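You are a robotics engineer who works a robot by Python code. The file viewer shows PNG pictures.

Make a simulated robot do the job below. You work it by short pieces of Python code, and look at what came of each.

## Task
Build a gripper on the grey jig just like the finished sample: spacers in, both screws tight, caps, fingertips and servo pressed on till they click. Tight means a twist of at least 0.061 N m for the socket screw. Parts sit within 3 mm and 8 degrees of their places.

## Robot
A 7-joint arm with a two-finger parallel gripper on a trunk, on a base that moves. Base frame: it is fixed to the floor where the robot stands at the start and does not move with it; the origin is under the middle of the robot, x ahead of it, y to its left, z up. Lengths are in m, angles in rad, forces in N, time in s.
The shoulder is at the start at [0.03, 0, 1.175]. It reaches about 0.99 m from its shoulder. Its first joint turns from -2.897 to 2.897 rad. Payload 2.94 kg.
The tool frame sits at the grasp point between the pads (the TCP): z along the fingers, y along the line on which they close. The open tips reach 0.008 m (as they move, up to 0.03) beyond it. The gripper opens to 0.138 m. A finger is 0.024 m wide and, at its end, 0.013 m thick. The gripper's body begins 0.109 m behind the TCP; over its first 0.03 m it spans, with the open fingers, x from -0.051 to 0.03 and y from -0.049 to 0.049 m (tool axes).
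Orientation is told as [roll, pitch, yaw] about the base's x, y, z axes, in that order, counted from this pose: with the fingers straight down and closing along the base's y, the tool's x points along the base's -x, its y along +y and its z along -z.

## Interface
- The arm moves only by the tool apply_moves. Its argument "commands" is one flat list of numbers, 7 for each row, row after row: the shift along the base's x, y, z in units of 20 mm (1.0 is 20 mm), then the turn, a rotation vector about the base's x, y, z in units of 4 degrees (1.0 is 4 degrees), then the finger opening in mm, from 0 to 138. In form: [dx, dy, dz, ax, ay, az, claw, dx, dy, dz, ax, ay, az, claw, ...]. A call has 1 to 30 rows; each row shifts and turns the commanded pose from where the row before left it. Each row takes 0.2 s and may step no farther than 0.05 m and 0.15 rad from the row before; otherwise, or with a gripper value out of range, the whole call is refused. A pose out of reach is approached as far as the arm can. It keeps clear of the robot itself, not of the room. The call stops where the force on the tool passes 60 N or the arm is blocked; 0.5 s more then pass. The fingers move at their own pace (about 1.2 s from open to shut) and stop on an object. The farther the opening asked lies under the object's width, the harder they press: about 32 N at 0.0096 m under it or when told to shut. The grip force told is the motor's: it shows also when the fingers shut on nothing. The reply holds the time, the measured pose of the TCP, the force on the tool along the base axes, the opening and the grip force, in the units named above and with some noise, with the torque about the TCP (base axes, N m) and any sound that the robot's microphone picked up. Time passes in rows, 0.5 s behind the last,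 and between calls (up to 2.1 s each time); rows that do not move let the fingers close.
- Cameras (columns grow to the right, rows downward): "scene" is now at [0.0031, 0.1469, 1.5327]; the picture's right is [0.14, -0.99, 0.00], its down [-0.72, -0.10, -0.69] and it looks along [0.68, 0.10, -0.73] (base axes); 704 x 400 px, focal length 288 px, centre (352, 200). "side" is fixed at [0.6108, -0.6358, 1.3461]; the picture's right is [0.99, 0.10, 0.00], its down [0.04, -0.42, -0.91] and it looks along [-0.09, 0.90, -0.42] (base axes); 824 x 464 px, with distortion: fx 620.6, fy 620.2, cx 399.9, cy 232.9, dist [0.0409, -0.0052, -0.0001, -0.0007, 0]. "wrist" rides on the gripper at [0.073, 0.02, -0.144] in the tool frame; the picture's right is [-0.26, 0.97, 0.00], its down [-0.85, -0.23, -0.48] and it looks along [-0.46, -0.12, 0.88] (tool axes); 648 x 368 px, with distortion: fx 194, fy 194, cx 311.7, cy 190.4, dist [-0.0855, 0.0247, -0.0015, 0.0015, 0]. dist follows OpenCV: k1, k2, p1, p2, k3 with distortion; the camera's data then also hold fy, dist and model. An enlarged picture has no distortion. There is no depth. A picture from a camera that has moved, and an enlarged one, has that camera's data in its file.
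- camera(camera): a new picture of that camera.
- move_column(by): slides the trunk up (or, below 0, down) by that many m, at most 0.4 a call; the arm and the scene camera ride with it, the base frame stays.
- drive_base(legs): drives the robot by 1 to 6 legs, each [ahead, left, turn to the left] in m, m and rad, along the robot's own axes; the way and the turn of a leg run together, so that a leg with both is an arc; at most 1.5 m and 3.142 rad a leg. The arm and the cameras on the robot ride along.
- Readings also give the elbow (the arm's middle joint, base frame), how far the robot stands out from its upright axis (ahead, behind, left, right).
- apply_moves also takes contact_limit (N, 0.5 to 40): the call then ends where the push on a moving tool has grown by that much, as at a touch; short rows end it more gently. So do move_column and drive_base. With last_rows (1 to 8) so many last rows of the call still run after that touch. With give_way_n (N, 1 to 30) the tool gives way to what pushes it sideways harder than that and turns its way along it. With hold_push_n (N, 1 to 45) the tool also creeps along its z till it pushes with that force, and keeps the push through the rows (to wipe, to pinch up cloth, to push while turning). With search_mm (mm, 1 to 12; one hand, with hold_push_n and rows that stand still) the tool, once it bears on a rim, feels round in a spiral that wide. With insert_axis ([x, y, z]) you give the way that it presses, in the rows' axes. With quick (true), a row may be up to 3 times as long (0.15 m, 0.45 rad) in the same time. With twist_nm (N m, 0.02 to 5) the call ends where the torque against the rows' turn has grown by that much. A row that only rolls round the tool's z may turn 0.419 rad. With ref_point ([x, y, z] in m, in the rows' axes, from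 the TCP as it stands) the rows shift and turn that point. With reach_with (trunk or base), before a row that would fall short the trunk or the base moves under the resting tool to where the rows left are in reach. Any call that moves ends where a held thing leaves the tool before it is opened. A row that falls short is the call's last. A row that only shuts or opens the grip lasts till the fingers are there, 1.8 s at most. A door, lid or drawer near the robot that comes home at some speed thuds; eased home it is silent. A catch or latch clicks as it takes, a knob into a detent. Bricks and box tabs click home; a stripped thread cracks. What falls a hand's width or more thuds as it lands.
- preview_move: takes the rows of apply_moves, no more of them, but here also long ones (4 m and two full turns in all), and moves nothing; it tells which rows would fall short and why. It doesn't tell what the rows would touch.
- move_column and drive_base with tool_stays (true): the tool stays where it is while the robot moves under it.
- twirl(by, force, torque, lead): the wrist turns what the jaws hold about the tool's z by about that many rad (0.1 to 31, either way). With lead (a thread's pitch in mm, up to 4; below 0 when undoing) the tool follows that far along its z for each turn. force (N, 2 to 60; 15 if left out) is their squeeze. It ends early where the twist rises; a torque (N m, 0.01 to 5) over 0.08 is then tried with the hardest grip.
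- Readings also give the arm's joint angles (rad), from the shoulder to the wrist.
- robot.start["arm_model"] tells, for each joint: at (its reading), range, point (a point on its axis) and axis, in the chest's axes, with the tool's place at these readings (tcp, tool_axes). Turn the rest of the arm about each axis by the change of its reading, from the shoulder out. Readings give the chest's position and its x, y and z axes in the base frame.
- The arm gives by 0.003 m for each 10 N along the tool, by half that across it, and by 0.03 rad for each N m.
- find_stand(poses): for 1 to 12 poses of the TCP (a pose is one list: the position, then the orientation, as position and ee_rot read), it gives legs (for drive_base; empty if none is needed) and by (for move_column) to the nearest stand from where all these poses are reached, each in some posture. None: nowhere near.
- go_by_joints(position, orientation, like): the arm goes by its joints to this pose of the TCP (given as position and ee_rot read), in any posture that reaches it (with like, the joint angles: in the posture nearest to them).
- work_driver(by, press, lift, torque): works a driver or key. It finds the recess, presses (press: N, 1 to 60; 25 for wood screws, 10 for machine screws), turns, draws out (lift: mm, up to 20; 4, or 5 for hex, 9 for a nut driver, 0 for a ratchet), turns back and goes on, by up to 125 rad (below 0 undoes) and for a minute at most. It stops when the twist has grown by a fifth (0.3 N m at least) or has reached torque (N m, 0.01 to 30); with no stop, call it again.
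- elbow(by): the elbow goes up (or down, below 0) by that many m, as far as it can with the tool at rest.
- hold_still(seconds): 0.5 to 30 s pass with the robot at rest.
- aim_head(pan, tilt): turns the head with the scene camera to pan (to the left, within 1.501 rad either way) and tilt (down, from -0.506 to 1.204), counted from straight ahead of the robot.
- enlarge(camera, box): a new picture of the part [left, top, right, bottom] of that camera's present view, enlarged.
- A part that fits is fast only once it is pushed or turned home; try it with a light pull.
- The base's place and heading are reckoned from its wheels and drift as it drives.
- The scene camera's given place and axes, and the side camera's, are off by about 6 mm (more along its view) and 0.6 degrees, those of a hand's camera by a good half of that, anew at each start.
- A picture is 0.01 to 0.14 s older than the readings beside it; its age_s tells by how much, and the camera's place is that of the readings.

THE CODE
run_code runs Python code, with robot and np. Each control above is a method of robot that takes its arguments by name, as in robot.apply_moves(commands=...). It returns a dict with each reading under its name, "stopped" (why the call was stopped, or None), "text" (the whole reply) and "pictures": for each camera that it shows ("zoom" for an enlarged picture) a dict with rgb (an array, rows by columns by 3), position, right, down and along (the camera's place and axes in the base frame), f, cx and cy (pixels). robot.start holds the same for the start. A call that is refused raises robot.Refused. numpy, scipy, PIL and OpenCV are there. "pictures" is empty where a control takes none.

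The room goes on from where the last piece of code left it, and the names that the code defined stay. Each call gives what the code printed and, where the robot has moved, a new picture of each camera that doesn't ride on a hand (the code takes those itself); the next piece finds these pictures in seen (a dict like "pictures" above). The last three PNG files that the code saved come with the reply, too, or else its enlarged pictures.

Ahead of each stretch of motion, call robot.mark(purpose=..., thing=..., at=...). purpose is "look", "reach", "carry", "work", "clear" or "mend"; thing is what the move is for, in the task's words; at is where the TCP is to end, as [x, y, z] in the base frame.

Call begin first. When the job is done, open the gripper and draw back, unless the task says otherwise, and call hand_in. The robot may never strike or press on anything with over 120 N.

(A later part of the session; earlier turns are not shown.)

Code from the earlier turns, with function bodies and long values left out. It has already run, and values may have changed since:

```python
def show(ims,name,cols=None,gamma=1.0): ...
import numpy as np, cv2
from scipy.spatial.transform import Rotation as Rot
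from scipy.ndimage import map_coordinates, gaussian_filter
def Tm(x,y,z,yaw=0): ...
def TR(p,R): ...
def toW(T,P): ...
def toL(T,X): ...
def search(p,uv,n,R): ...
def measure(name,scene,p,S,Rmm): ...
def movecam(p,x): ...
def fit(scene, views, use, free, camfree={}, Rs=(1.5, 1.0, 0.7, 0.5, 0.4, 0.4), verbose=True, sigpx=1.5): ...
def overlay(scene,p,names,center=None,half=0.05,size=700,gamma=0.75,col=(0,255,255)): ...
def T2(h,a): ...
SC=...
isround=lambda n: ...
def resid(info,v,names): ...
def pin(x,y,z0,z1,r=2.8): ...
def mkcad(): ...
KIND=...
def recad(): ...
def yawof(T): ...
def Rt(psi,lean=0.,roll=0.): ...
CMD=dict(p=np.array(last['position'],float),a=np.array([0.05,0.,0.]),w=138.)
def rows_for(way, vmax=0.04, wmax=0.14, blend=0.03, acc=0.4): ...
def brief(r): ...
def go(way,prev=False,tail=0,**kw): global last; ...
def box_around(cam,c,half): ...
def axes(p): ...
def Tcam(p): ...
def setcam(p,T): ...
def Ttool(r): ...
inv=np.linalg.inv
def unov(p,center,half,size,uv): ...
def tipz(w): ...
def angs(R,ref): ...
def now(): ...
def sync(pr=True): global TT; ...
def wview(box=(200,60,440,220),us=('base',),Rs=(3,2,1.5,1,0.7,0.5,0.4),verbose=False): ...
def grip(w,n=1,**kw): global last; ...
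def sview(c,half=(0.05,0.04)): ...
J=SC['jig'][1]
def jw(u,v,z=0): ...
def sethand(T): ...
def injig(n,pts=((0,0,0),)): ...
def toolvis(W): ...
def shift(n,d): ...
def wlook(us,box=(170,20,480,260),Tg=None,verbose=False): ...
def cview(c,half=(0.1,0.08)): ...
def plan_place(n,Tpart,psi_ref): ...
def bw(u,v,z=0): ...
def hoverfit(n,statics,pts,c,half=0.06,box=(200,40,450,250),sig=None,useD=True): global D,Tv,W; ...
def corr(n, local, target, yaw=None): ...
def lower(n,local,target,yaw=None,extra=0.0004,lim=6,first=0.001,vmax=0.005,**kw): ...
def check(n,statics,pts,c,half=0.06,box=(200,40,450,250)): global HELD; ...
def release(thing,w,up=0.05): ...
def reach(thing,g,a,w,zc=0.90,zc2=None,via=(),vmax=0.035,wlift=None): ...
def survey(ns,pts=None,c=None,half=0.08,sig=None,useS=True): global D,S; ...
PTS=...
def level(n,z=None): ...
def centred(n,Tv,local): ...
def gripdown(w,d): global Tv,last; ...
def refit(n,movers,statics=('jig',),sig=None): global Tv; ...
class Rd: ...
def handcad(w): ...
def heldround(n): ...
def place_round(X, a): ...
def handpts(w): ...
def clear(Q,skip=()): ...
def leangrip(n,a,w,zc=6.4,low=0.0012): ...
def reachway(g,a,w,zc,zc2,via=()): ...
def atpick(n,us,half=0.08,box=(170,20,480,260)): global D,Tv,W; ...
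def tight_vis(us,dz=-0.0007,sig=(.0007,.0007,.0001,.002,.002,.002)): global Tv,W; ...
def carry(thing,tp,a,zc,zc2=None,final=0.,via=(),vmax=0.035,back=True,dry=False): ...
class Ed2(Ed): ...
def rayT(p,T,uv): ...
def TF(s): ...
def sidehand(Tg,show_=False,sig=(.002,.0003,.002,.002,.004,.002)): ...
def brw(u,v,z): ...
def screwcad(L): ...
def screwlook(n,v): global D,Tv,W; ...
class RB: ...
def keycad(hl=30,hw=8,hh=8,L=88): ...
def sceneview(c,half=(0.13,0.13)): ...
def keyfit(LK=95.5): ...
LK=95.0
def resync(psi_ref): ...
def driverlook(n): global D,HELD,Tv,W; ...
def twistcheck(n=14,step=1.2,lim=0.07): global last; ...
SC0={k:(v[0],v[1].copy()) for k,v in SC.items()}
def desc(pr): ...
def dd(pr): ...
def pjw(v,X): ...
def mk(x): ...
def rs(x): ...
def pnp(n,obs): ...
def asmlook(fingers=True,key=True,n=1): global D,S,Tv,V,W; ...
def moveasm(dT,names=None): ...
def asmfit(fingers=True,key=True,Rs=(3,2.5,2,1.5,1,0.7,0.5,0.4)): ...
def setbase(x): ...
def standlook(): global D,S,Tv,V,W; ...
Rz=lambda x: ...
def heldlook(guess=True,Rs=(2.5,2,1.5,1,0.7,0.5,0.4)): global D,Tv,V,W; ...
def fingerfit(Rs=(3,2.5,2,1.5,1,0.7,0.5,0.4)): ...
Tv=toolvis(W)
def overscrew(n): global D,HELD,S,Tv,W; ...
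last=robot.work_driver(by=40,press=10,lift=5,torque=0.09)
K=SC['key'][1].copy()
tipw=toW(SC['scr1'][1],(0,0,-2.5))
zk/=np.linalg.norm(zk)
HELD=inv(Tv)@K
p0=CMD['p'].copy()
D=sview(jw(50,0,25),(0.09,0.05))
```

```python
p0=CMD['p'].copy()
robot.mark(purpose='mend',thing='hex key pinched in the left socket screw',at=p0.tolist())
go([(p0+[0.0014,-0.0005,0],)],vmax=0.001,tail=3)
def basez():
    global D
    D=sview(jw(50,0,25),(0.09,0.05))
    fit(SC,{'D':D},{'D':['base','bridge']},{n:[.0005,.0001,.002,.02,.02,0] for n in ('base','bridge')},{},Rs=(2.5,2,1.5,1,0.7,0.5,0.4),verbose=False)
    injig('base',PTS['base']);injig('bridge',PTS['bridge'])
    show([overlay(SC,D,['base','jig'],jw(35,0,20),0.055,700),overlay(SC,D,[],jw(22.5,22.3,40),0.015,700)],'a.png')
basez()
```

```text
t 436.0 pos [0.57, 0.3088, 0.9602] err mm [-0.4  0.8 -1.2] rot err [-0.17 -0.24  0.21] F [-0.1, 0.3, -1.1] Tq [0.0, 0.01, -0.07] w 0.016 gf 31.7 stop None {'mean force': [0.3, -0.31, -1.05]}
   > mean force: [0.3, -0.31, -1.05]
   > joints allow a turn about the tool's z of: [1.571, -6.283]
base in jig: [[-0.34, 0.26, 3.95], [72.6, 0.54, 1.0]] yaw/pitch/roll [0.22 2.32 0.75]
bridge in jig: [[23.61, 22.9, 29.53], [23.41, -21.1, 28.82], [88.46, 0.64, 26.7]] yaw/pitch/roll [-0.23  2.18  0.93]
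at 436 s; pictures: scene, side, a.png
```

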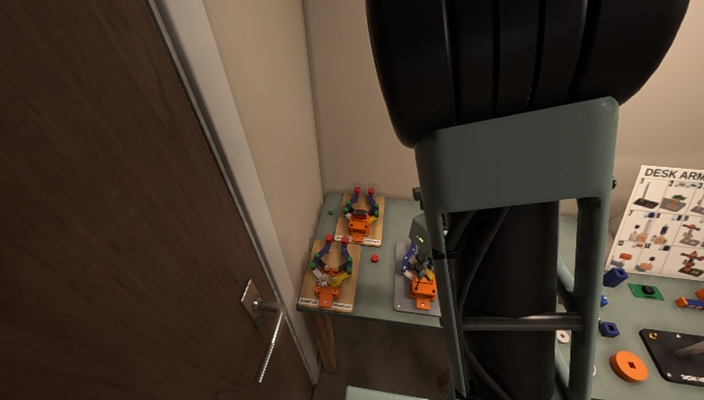

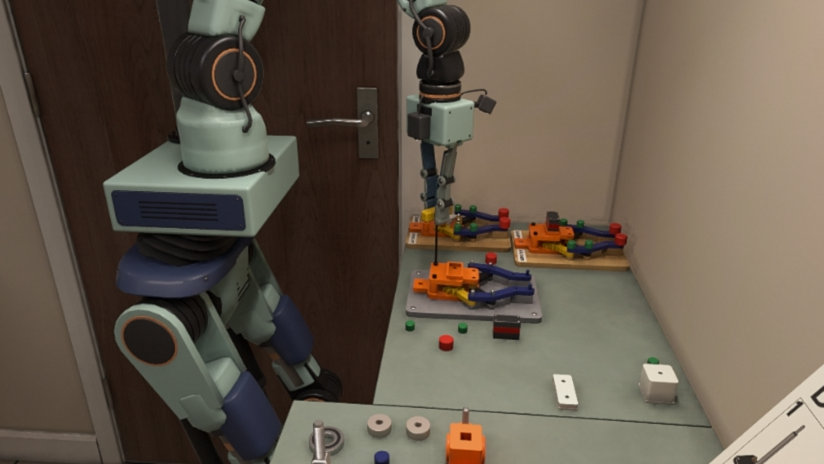

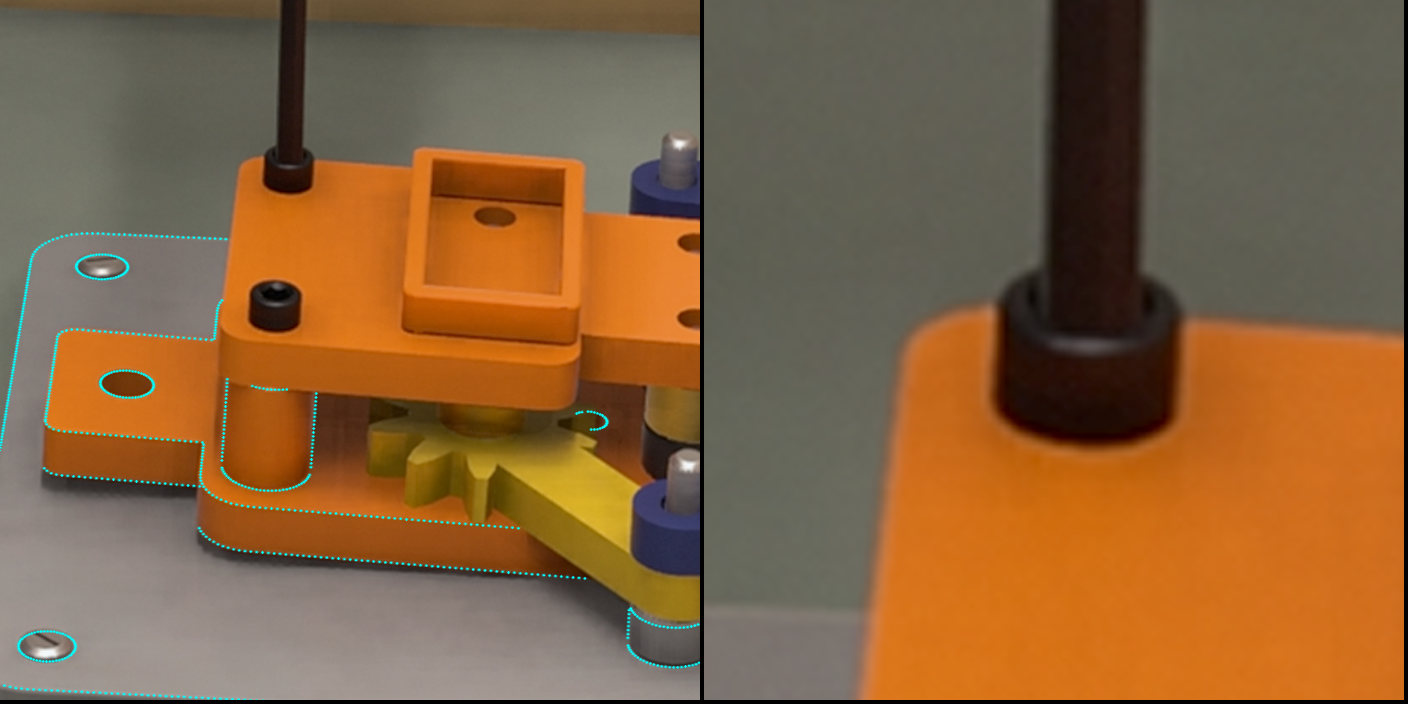

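```python
def unwind(deg,step=0.8,lim=0.04):
    global last
    n=int(round(deg/step));tip=Rt(*CMD['a'])@toW(HELD,(0,0,-LK));y0=last['ee_rot'][2]
    last=robot.apply_moves(commands=[0,0,0,0,0,step/4,0]*n,twist_nm=lim,ref_point=tip.tolist())
    CMD['a']=CMD['a']+[n*step,0,0];brief(last);print('turned',np.degrees(last['ee_rot'][2]-y0))
unwind(4);basez()
```

```text
t 437.3 pos [0.57, 0.309, 0.9602] err mm [-0.4  1.  -1.2] rot err [-0.24 -0.09  0.1 ] F [0.6, 0.5, -1.2] Tq [-0.05, -0.01, 0.0] w 0.016 gf 31.8 stop None {}
   > joints allow a turn about the tool's z of: [1.571, -6.283]
turned 3.8961130068896015
base in jig: [[0.26, 0.26, 0.51], [73.26, 0.68, 0.58]] yaw/pitch/roll [ 0.33 -0.05  1.47]
bridge in jig: [[23.28, 22.9, 26.08], [23.09, -21.1, 25.99], [88.18, 0.62, 25.97]] yaw/pitch/roll [-0.25  0.06  0.12]
at 437 s; pictures: scene, side, a.png
```

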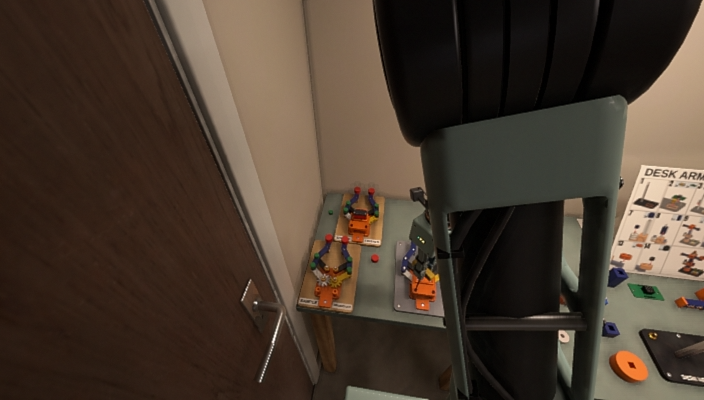

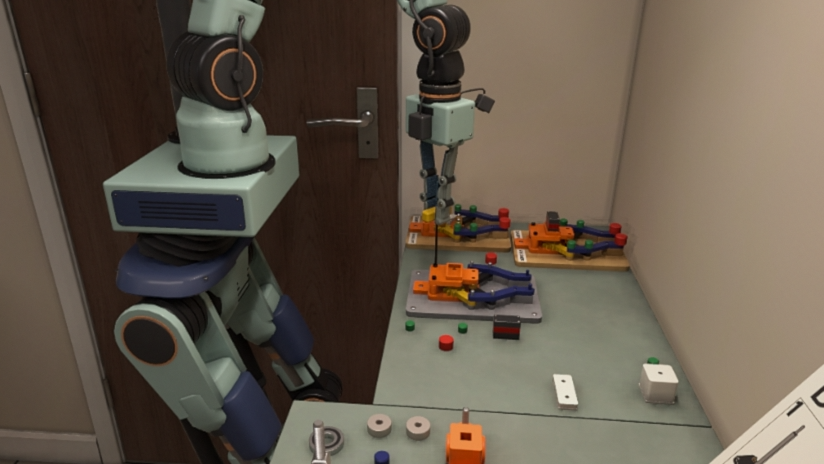

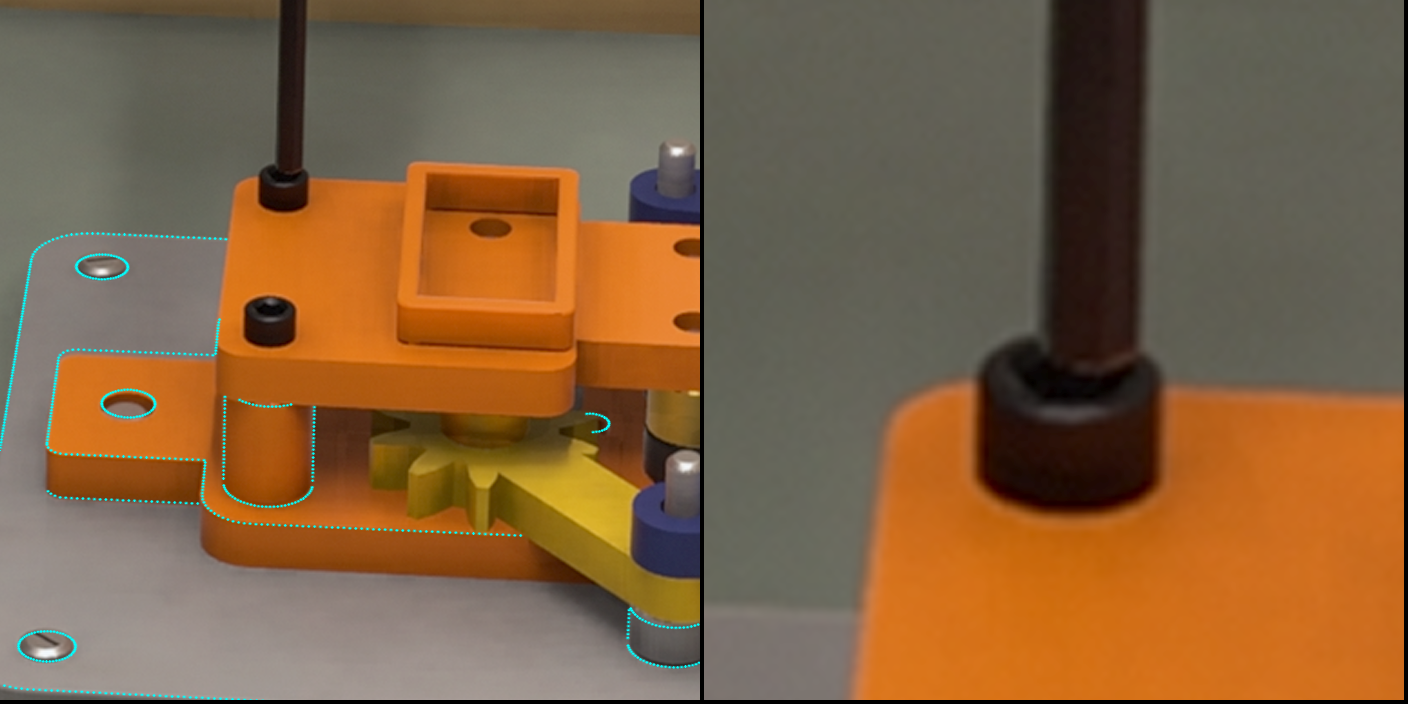

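```python
def hexview(W,n,half=0.005,size=500):
    c=SC[n][1][:3,3];u=np.linspace(-half,half,size);X=np.stack(np.meshgrid(u,-u),-1)
    P=np.concatenate([X+c[:2],np.full((size,size,1),c[2]-0.0004)],-1)
    d=P-W['position'];z=d@W['along'];px=W['cx']+W['f']*(d@W['right'])/z;py=W['cy']+W['f']*(d@W['down'])/z
    im=np.stack([map_coordinates(W['rgb'][...,k].astype(float),[py,px],order=3) for k in range(3)],-1)
    return im
def hexshots(n,N=4):
    ims=[]
    for i in range(N):
        Wn=wlook(['base','jig','bridge'],(200,40,440,220));ims.append(hexview(Wn,n))
    return np.mean(ims,0)
for n in ['base','bridge']: SC[n]=(SC[n][0],SC0[n][1].copy())
W=wlook(['jig'],(170,20,480,260));Tv=toolvis(W);D=sview(jw(50,0,25),(0.09,0.05))
fit(SC,{'W':W,'D':D},{'W':['base','bridge','scr2'],'D':['base','bridge','scr1','scr2']},{n:[.0005,.0005,.0005,.003,.003,.005] for n in ['base','bridge','scr1','scr2']},{},Rs=(1.5,1,0.7,0.5,0.4),verbose=False)
for n in ['base','bridge','scr1','scr2']: injig(n,PTS[KIND[n]])
H2=hexshots('scr2')
t=toW(HELD,(0,0,-LK));tipnow=toW(Tv,t*1e3);print('tip',toL(J,tipnow))
d=SC['scr2'][1][:3,3]+[0,0,0.005]-tipnow;print(d)
p0=CMD['p'].copy()
robot.mark(purpose='mend',thing='right socket screw, to check that it is still tight',at=(p0+d).tolist())
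go([(p0+[0,0,d[2]+0.001],),(p0+d+[0,0,0.001],),(p0+d,)],vmax=0.02,blend=0.003,tail=2)
H1=hexshots('scr1')
f=lambda im:(np.clip(im/110,0,1)**0.7*255).astype(np.uint8)
show([f(H1),f(H2)],'b.png')
overscrew('scr2')
```

```text
tool vis [569.75 308.85 961.27] [-133.08    0.07   -0.62] cmd [570.4 308.  961.4] [-133.03   -0.06   -0.46] rep [570.92 309.64 960.46] [-132.82    0.05   -0.25]
base in jig: [[0.32, 0.25, -0.26], [73.31, -0.07, -0.12]] yaw/pitch/roll [-0.25 -0.11 -0.12]
bridge in jig: [[23.4, 22.45, 26.35], [23.09, -21.55, 26.29], [88.24, -0.01, 26.29]] yaw/pitch/roll [-0.41  0.02  0.09]
scr1 in jig: [[23.17, 22.35, 38.9]] yaw/pitch/roll [-0.42  0.01 -0.02]
scr2 in jig: [[23.09, -21.79, 38.98]] yaw/pitch/roll [-0.4   0.01 -0.01]
tip [24.0751 22.0786 40.954 ]
[-0.0007 -0.0439  0.003 ]
t 438.9 pos [0.569, 0.265, 0.9643] err mm [-0.7  0.9 -0.1] rot err [-0.32 -0.01  0.22] F [0.1, 0.7, -0.7] Tq [0.02, -0.02, 0.0] w 0.016 gf 31.5 stop None {'mean force': [0.07, -0.17, -0.11]}
   > mean force: [0.07, -0.17, -0.11]
   > joints allow a turn about the tool's z of: [1.745, -6.283]
tool vis [568.88 264.47 963.57] [-132.78   -0.1    -0.67] cmd [569.72 264.12 964.42] [-133.03   -0.06   -0.46] rep [569.71 264.72 964.42] [-132.76    0.03   -0.25]
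handle [ 23.57 -22.99 138.35] tip [ 22.99 -22.19  43.36] in tool [ 0.59  0.37 14.42] [  0.6    0.52 109.42]
at 439 s; pictures: scene, side, b.png, a.png
```

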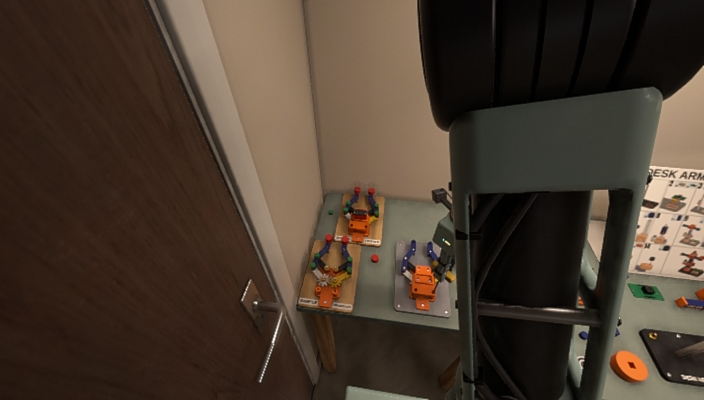

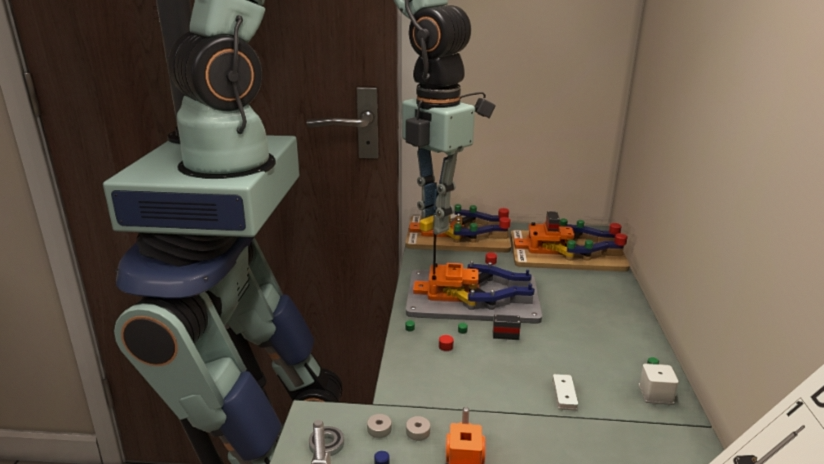

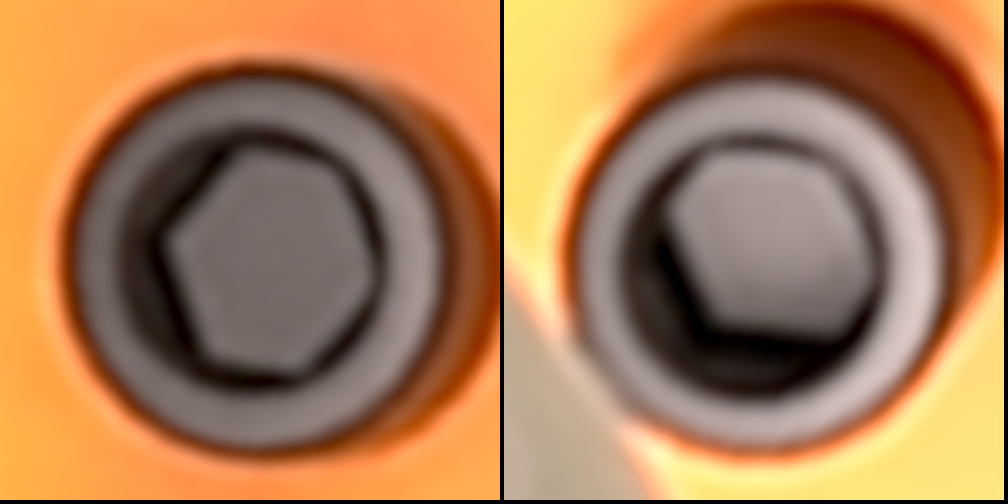

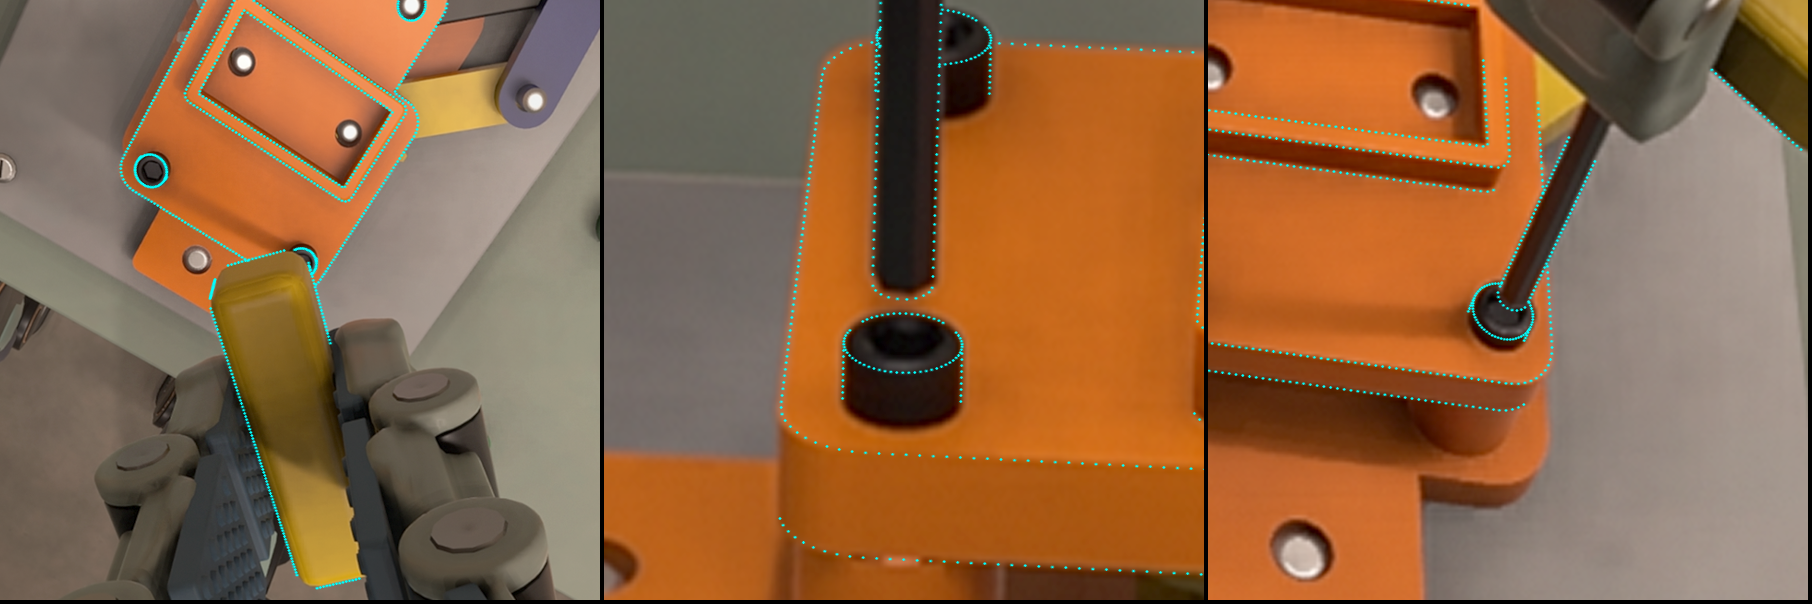

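```python
def hexang(im,cx,cy,rad):
    g=gaussian_filter(im[...,1],3);gy,gx=np.gradient(g);yy,xx=np.mgrid[:500,:500]
    m=(np.hypot(xx-cx,yy-cy)<rad)&((gx*(xx-cx)+gy*(yy-cy))<0);w=np.hypot(gx,gy)**2*m;an=np.degrees(np.arctan2(gy,-gx))%360
    out=[]
    for k in range(6):
        c=k*60+24
        for it in range(6):
            s=np.abs((an-c+180)%360-180)<12;ww=w*s;c=c+np.sum(ww*((an-c+180)%360-180))/ww.sum()
        out.append((round(c-60*k,1),round(ww.sum()/w.sum(),2)))
    return out
print(hexang(H1,268,262,125));print(hexang(H2,265,243,125))
```

```text
[(np.float64(19.7), np.float64(0.16)), (np.float64(18.8), np.float64(0.1)), (np.float64(19.3), np.float64(0.16)), (np.float64(18.9), np.float64(0.18)), (np.float64(20.9), np.float64(0.12)), (np.float64(18.6), np.float64(0.15))]
[(np.float64(20.4), np.float64(0.13)), (np.float64(24.7), np.float64(0.21)), (np.float64(26.4), np.float64(0.12)), (np.float64(26.8), np.float64(0.19)), (np.float64(24.8), np.float64(0.12)), (np.float64(20.2), np.float64(0.06))]
at 439 s; pictures: none, as the robot has not moved
```

```python
p0=CMD['p'].copy();tipnow=toW(SC['key'][1],(0,0,-LK));d=SC['scr2'][1][:3,3]+[0,0,-0.0025]-tipnow;print(d)
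a=CMD['a']+[5,0,0]
robot.mark(purpose='mend',thing='right socket screw, tighten again',at=(p0+d).tolist())
r=go([(p0+[d[0],d[1],-0.002],a),(p0+d-[0,0,0.0008],)],vmax=0.003,wmax=0.05,blend=0.0007,acc=0.3,contact_limit=4,tail=2)
if r['stopped']: CMD['p'][:2]=(p0+d)[:2]
overscrew('scr2')
```

```text
[ 0.0001  0.0004 -0.0069]
t 440.8 pos [0.5692, 0.2642, 0.9561] err mm [-0.6 -0.3 -0.6] rot err [-0.37 -0.    0.15] F [-0.3, -0.3, 0.4] Tq [-0.02, -0.01, 0.02] w 0.016 gf 31.6 stop None {'mean force': [0.15, 0.07, 0.78]}
   > mean force: [0.15, 0.07, 0.78]
   > joints allow a turn about the tool's z of: [1.92, -6.283]
tool vis [568.69 264.41 956.37] [-127.85   -0.2    -0.67] cmd [569.82 264.52 956.74] [-128.03   -0.06   -0.46] rep [569.34 264.55 957.34] [-127.87    0.13   -0.23]
handle [ 23.38 -22.92 131.11] tip [ 22.79 -21.82  36.12] in tool [ 0.64  0.34 14.46] [  0.79   0.31 109.46]
at 441 s; pictures: scene, side, a.png
```

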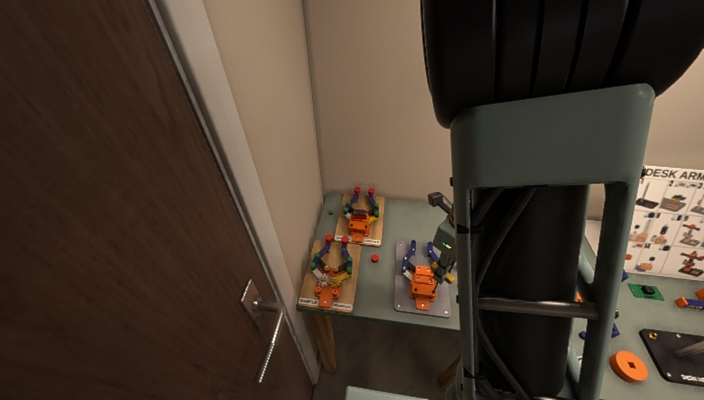

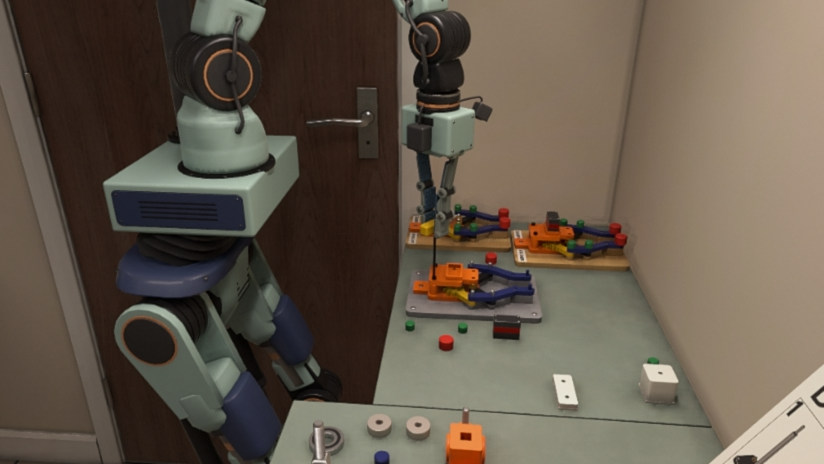

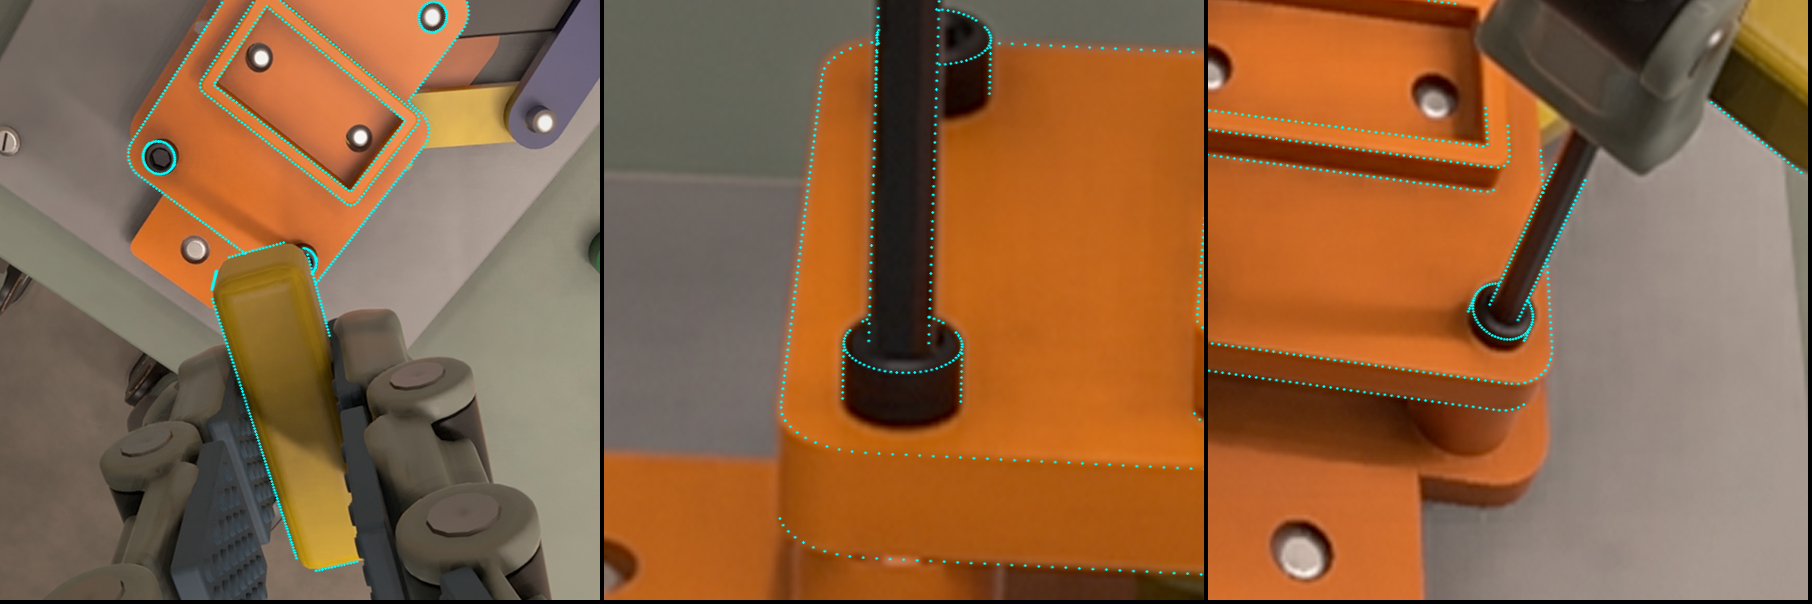

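```python
twistcheck(n=26,step=1.0,lim=0.08)
print(np.degrees(last['ee_rot'][2]))
for i in range(1):
    r=robot.hold_still(seconds=0.5);print(r['mean force'],r['wrist_torque'],np.degrees(r['ee_rot'][2]))
```

```text
t: 443.3
position: [0.5691, 0.2638, 0.956]
ee_rot: [-0.006, 0.003, -2.384]
force: [-0.6, 0.0, 0.2]
wrist_torque: [0.04, -0.03, 0.03]
gripper_width: 0.016
grasp_force: 31.9
 turned deg -8.708958485988495 stop: stopped in row 10: the torque grew by the amount asked; the commanded pose is now the measured one []
-136.59313835918826
[-0.03, 0.5, -0.06] [0.01, 0.0, 0.01] -136.59313835918826
at 444 s; pictures: scene, side
```

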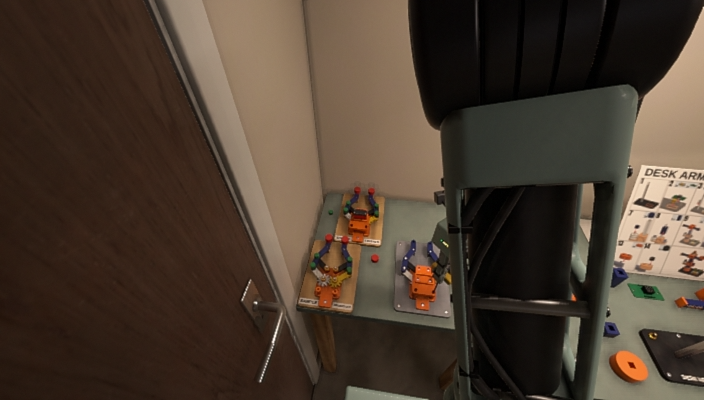

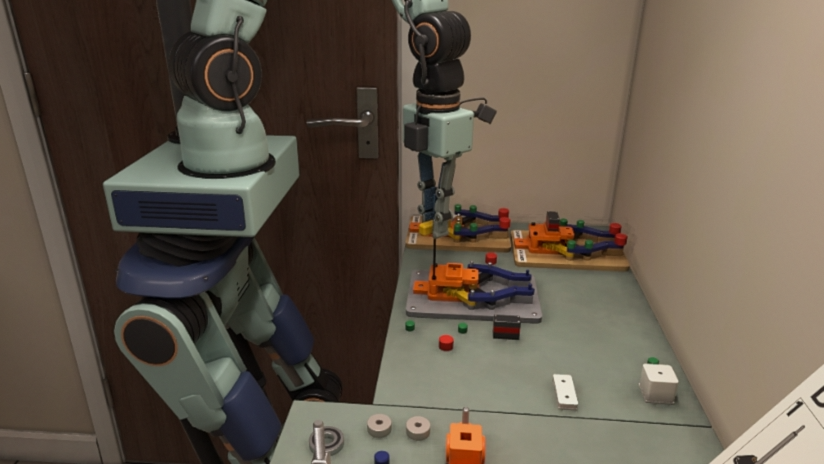

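```python
twistcheck(n=4,step=0.8,lim=0.12)
print(np.degrees(last['ee_rot'][2]),last['wrist_torque'])
r=robot.hold_still(seconds=0.5);print(r['mean force'],r['wrist_torque'],np.degrees(r['ee_rot'][2]))
```

```text
t: 444.8
position: [0.569, 0.264, 0.956]
ee_rot: [-0.007, 0.001, -2.434]
force: [-0.3, 0.3, -0.2]
wrist_torque: [-0.05, 0.01, 0.08]
gripper_width: 0.016
grasp_force: 32.1
 turned deg -2.8647889756541316 stop: None []
-139.4579273348424 [-0.05, 0.01, 0.08]
[-0.13, 0.26, -0.12] [-0.05, 0.01, 0.11] -139.80170201192087
at 445 s; pictures: scene, side
```

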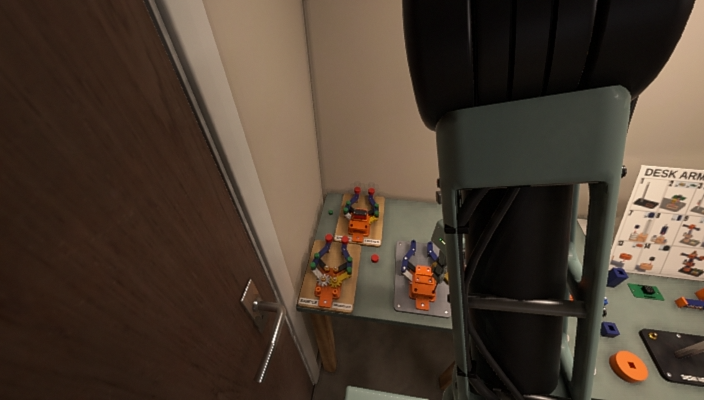

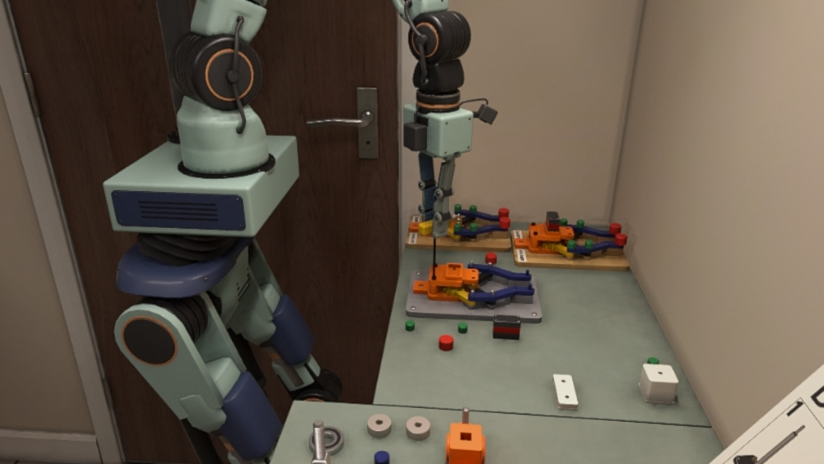

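```python
CMD['a']=np.array([-139.9,-0.06,-0.46]);CMD['p']=np.array([0.5698,0.2645,0.9567])
p0=CMD['p'].copy()
robot.mark(purpose='clear',thing='hex key out of the right socket screw',at=(p0+[0,0,0.004]).tolist())
tip=Rt(*CMD['a'])@toW(HELD,(0,0,-LK))
last=robot.apply_moves(commands=[0,0,0,0,0,1.8/4,0]*4+[0,0,0.1,0,0,0,0]*2,ref_point=tip.tolist());CMD['a']=CMD['a']+[7.2,0,0];CMD['p']=p0+[0,0,0.004];brief(last)
D=sview(jw(50,0,25),(0.09,0.05))
fit(SC,{'D':D},{'D':['bridge']},{n:[.0005,.0001,.002,.02,.02,0] for n in ('bridge',)},{},Rs=(2.5,2,1.5,1,0.7,0.5,0.4),verbose=False)
injig('bridge',PTS['bridge'])
show([overlay(SC,D,['base','jig'],jw(35,0,20),0.055,700),overlay(SC,D,[],jw(23,-21.8,40),0.015,700)],'a.png')
```

```text
t 446.7 pos [0.5694, 0.2645, 0.9599] err mm [-0.4  0.  -0.8] rot err [-0.28 -0.21  0.23] F [0.1, 0.3, 0.6] Tq [0.0, 0.02, -0.02] w 0.016 gf 31.9 stop None {}
   > joints allow a turn about the tool's z of: [1.745, -6.283]
bridge in jig: [[23.15, 22.45, 26.26], [22.83, -21.55, 26.23], [87.99, -0.01, 26.19]] yaw/pitch/roll [-0.41  0.04  0.04]
at 447 s; pictures: scene, side, a.png
```

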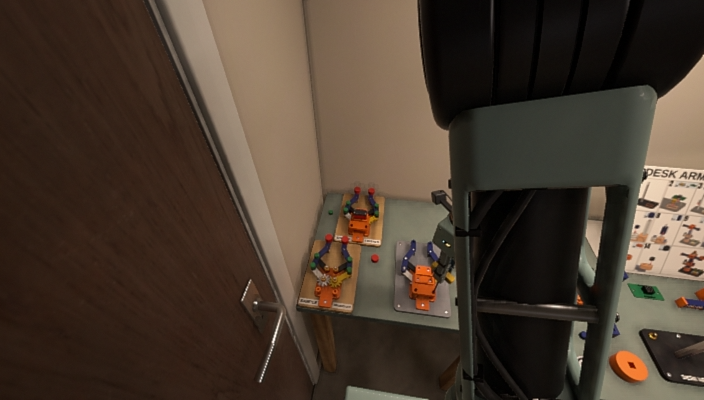

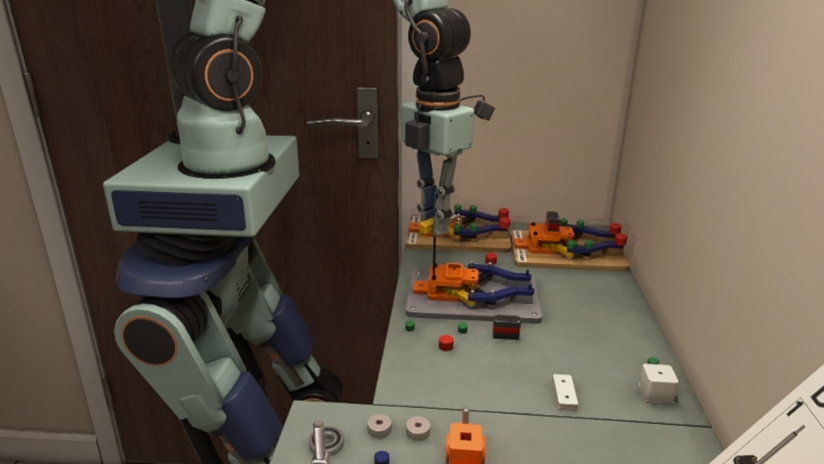

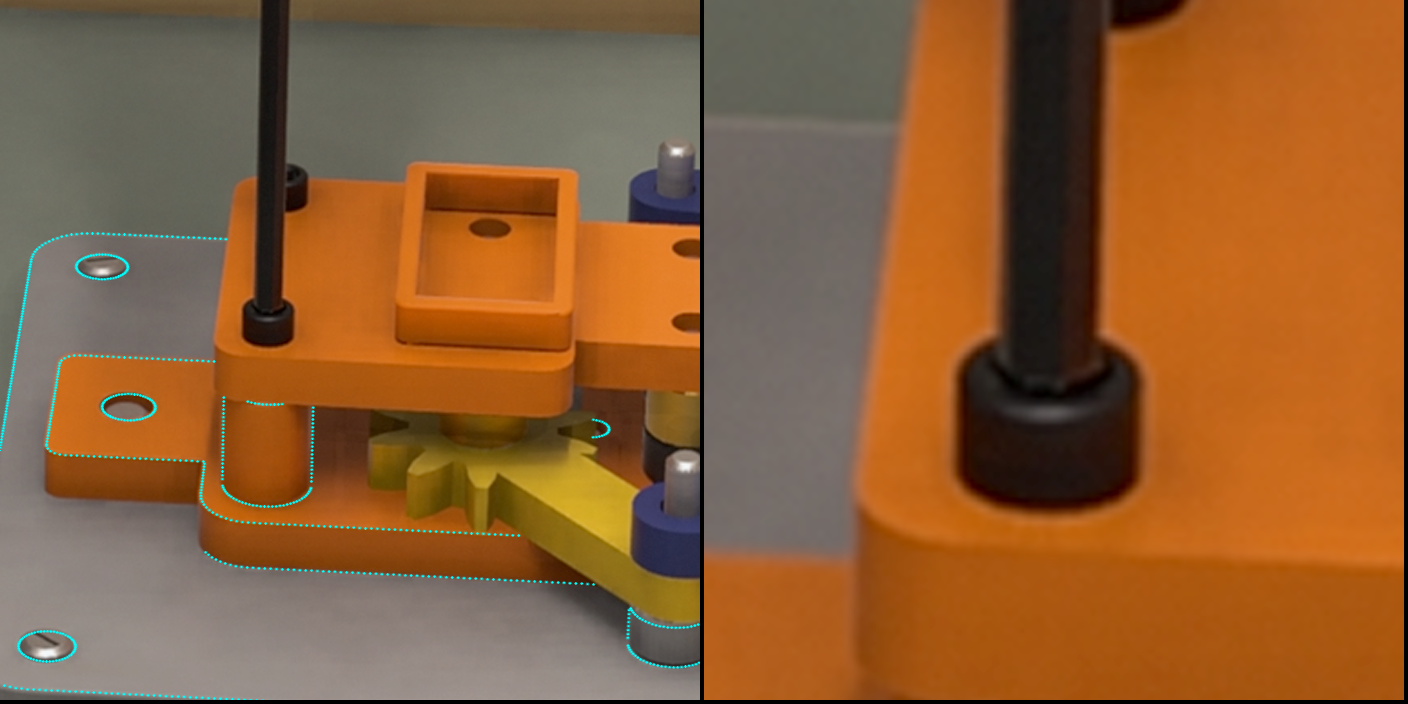

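```python
Tk=Tm(0.8750,0.0598,0.8368+0.0045+0.095,np.radians(90.4));print(yawof(TR(CMD['p'],Rt(*CMD['a']))@HELD),CMD['a'])
tp,a=plan_place('key',Tk,90);tp=tp+[0.0004,0.0002,0];print(tp,a)
p0=CMD['p'].copy()
wy=[(p0+[0,0,0.016],),([0.79,0.11,0.982],a),(tp+[0,0,0.016],),(tp,)]
clear(rows_for(wy,vmax=0.035,blend=0.015)[1],skip=('key',))
robot.mark(purpose='carry',thing='hex key back into its stand',at=(tp-[0,0,0.036]).tolist())
go(wy,tail=2,vmax=0.035,wmax=0.145,blend=0.015)
standlook()
```

```text
-132.66931380473127 [-132.7    -0.06   -0.46]
[0.8757 0.0606 0.9508] [90.3685  0.0919  0.0168]
clearance mm {'wallx': 0.0}
t 453.2 pos [0.8575, 0.0713, 0.9702] err mm [-0.4  0.4  0.3] rot err [-0.04  0.1   0.04] F [-0.3, 0.3, -0.5] Tq [-0.05, -0.06, -0.02] w 0.016 gf 31.9 stop None {}
   > joints allow a turn about the tool's z of: [5.236, -1.222]
t 454.1 pos [0.8754, 0.0629, 0.9495] err mm [-0.3  2.3 -1.3] rot err [-0.21 -0.13 -0.01] F [0.5, -0.5, -0.1] Tq [-0.01, 0.02, -0.02] w 0.016 gf 31.7 stop None {'mean force': [-0.08, 0.17, -0.59]}
   > mean force: [-0.08, 0.17, -0.59]
   > joints allow a turn about the tool's z of: [5.236, -1.222]
tool vis [875.79  61.01 951.2 ] [90.38  0.14  0.01] cmd [875.74  60.62 950.76] [90.37  0.09  0.02] rep [875.93  61.31 950.82] [90.31 -0.12 -0.21]
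handle [875.54  60.89 935.31] tip [875.09  60.86 840.31] in tool [ 0.16  0.25 15.9 ] [  0.41   0.67 110.89]
at 454 s; pictures: scene, side, a.png
```

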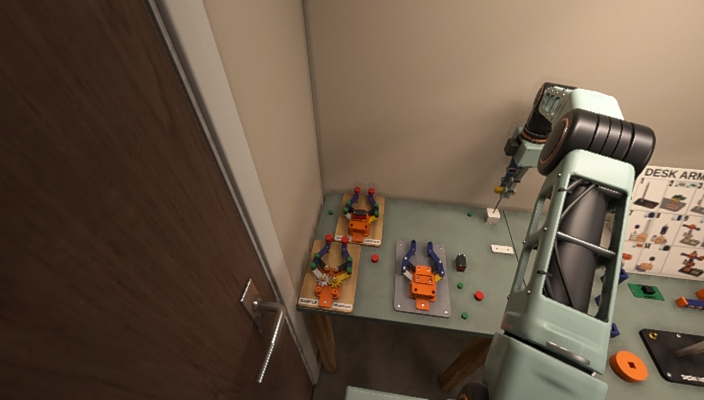

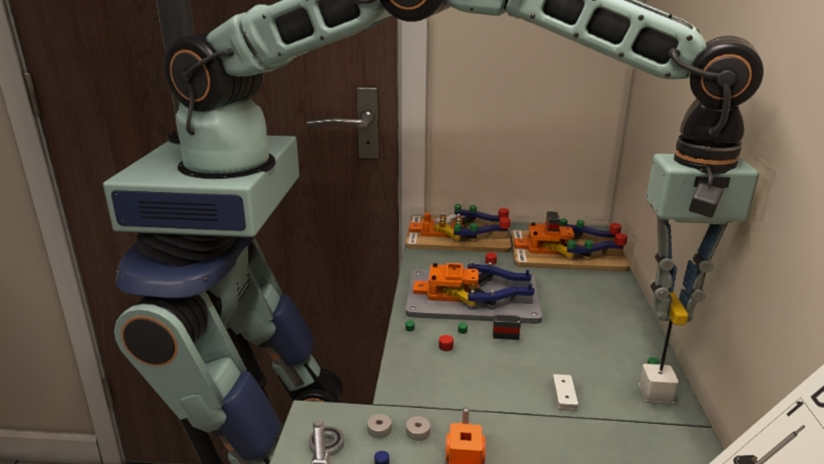

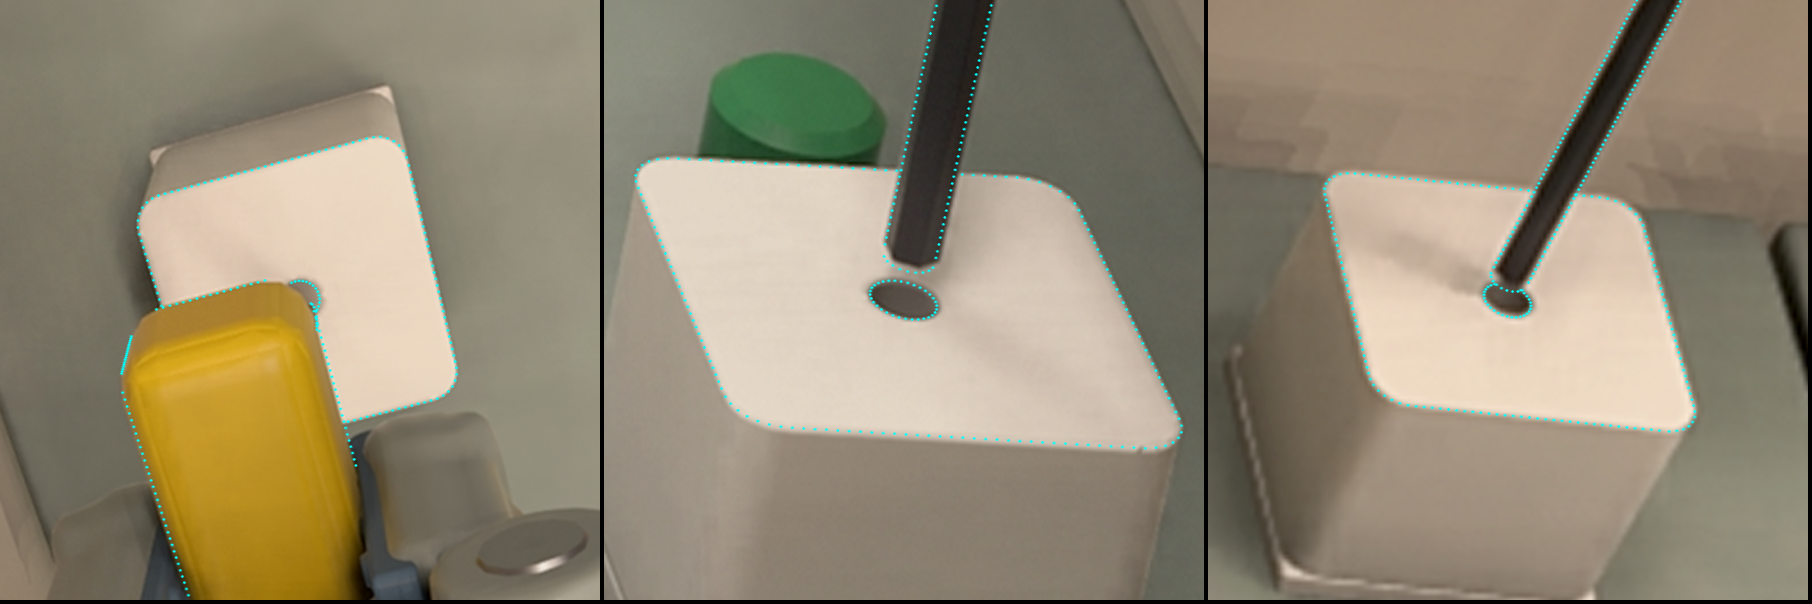

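```python
CMD['p']=CMD['p']+[0,0.0008,0]
p0=CMD['p'].copy();p1=p0+[-0.0001,-0.001,-0.002];p2=p0+[-0.0001,-0.001,-0.0354]
r=go([(p1,),(p2,)],vmax=0.005,blend=0.001,acc=0.3,contact_limit=4)
if r['stopped']: CMD['p'][:2]=p2[:2]
standlook()
survey(['base','bridge','fingerA','fingerB','scr1','scr2'],c=jw(85,0,15),half=0.11,sig=[.0005,.0005,.0005,.005,.005,.01])
for n in ['capN1','capN2','capF','capL','redR','redL','servo']: print(n,np.round(SC[n][1][:3,3]*1e3,1),[dd(p) for p in SC[n][0]])
```

```text
t 456.4 pos [0.8755, 0.0609, 0.9141] err mm [-0.1  0.5 -1.3] rot err [-0.21 -0.02 -0.01] F [-0.2, -0.5, 0.9] Tq [0.01, -0.03, -0.03] w 0.016 gf 31.4 stop None {}
   > joints allow a turn about the tool's z of: [5.236, -1.222]
tool vis [875.17  60.17 915.95] [90.41  0.08  0.02] cmd [875.64  60.42 915.36] [90.37  0.09  0.02] rep [876.4   60.38 914.36] [90.33 -0.13 -0.09]
handle [874.89  59.86 900.49] tip [874.72  59.72 805.49] in tool [ 0.33  0.27 15.47] [  0.6    0.4  110.47]
base in jig: [[0.14, 0.18, -0.09], [73.14, -0.25, -0.04]] yaw/pitch/roll [-0.34 -0.04 -0.11]
bridge in jig: [[23.33, 22.61, 26.22], [22.8, -21.38, 26.19], [88.06, -0.16, 26.29]] yaw/pitch/roll [-0.69 -0.08  0.04]
fingerA in jig: [[85.72, 51.27, 16.07], [117.71, 47.68, 16.09], [156.04, 24.37, 16.17]] yaw/pitch/roll [-0.17 -0.01 -0.18]
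fingerB in jig: [[86.01, -50.61, 16.14], [118.0, -46.99, 16.12], [156.32, -23.65, 16.17]] yaw/pitch/roll [0.21 0.07 0.24]
scr1 in jig: [[23.14, 22.09, 39.14]] yaw/pitch/roll [-0.42  0.02 -0.02]
scr2 in jig: [[22.88, -21.93, 39.15]] yaw/pitch/roll [-0.4   0.01 -0.01]
capN1 [536.9 181.5 800.8] ["Rd {'r': 7.42, 'z0': 0, 'z1': 12, 'ch': 1.5, 'rim': 1.0}"]
capN2 [618.8 183.3 800.8] ["Rd {'r': 7.42, 'z0': 0, 'z1': 12, 'ch': 1.5, 'rim': 1.0}"]
capF [887.1 122.4 800.8] ["Rd {'r': 7.42, 'z0': 0, 'z1': 12, 'ch': 1.5, 'rim': 1.0}"]
capL [827.6 583.4 800.8] ["Rd {'r': 7.42, 'z0': 0, 'z1': 12, 'ch': 1.5, 'rim': 1.0}"]
redR [594.7 138.6 800.8] ["Rd {'r': 10.92, 'z0': 0, 'z1': 16, 'ch': 1.5, 'rim': 1.0}"]
redL [669.5 421.1 800.8] ["Rd {'r': 10.92, 'z0': 0, 'z1': 16, 'ch': 1.5, 'rim': 1.0}"]
servo [684.8 177.1 800.8] ["Pr {'P': '(36, 2)[-10. -20.]..[10. 20.]', 'z0': 0, 'z1': 31.3, 'edges': True, 'lo': [-11.0, -21.0], 'T': '(131, 2)[-1. -1.]..[1. 1.]', 'S': '(131, 2)[-10. -20.]..[10. 20.]'}"]
at 456 s; pictures: scene, side, a.png, b.png
```

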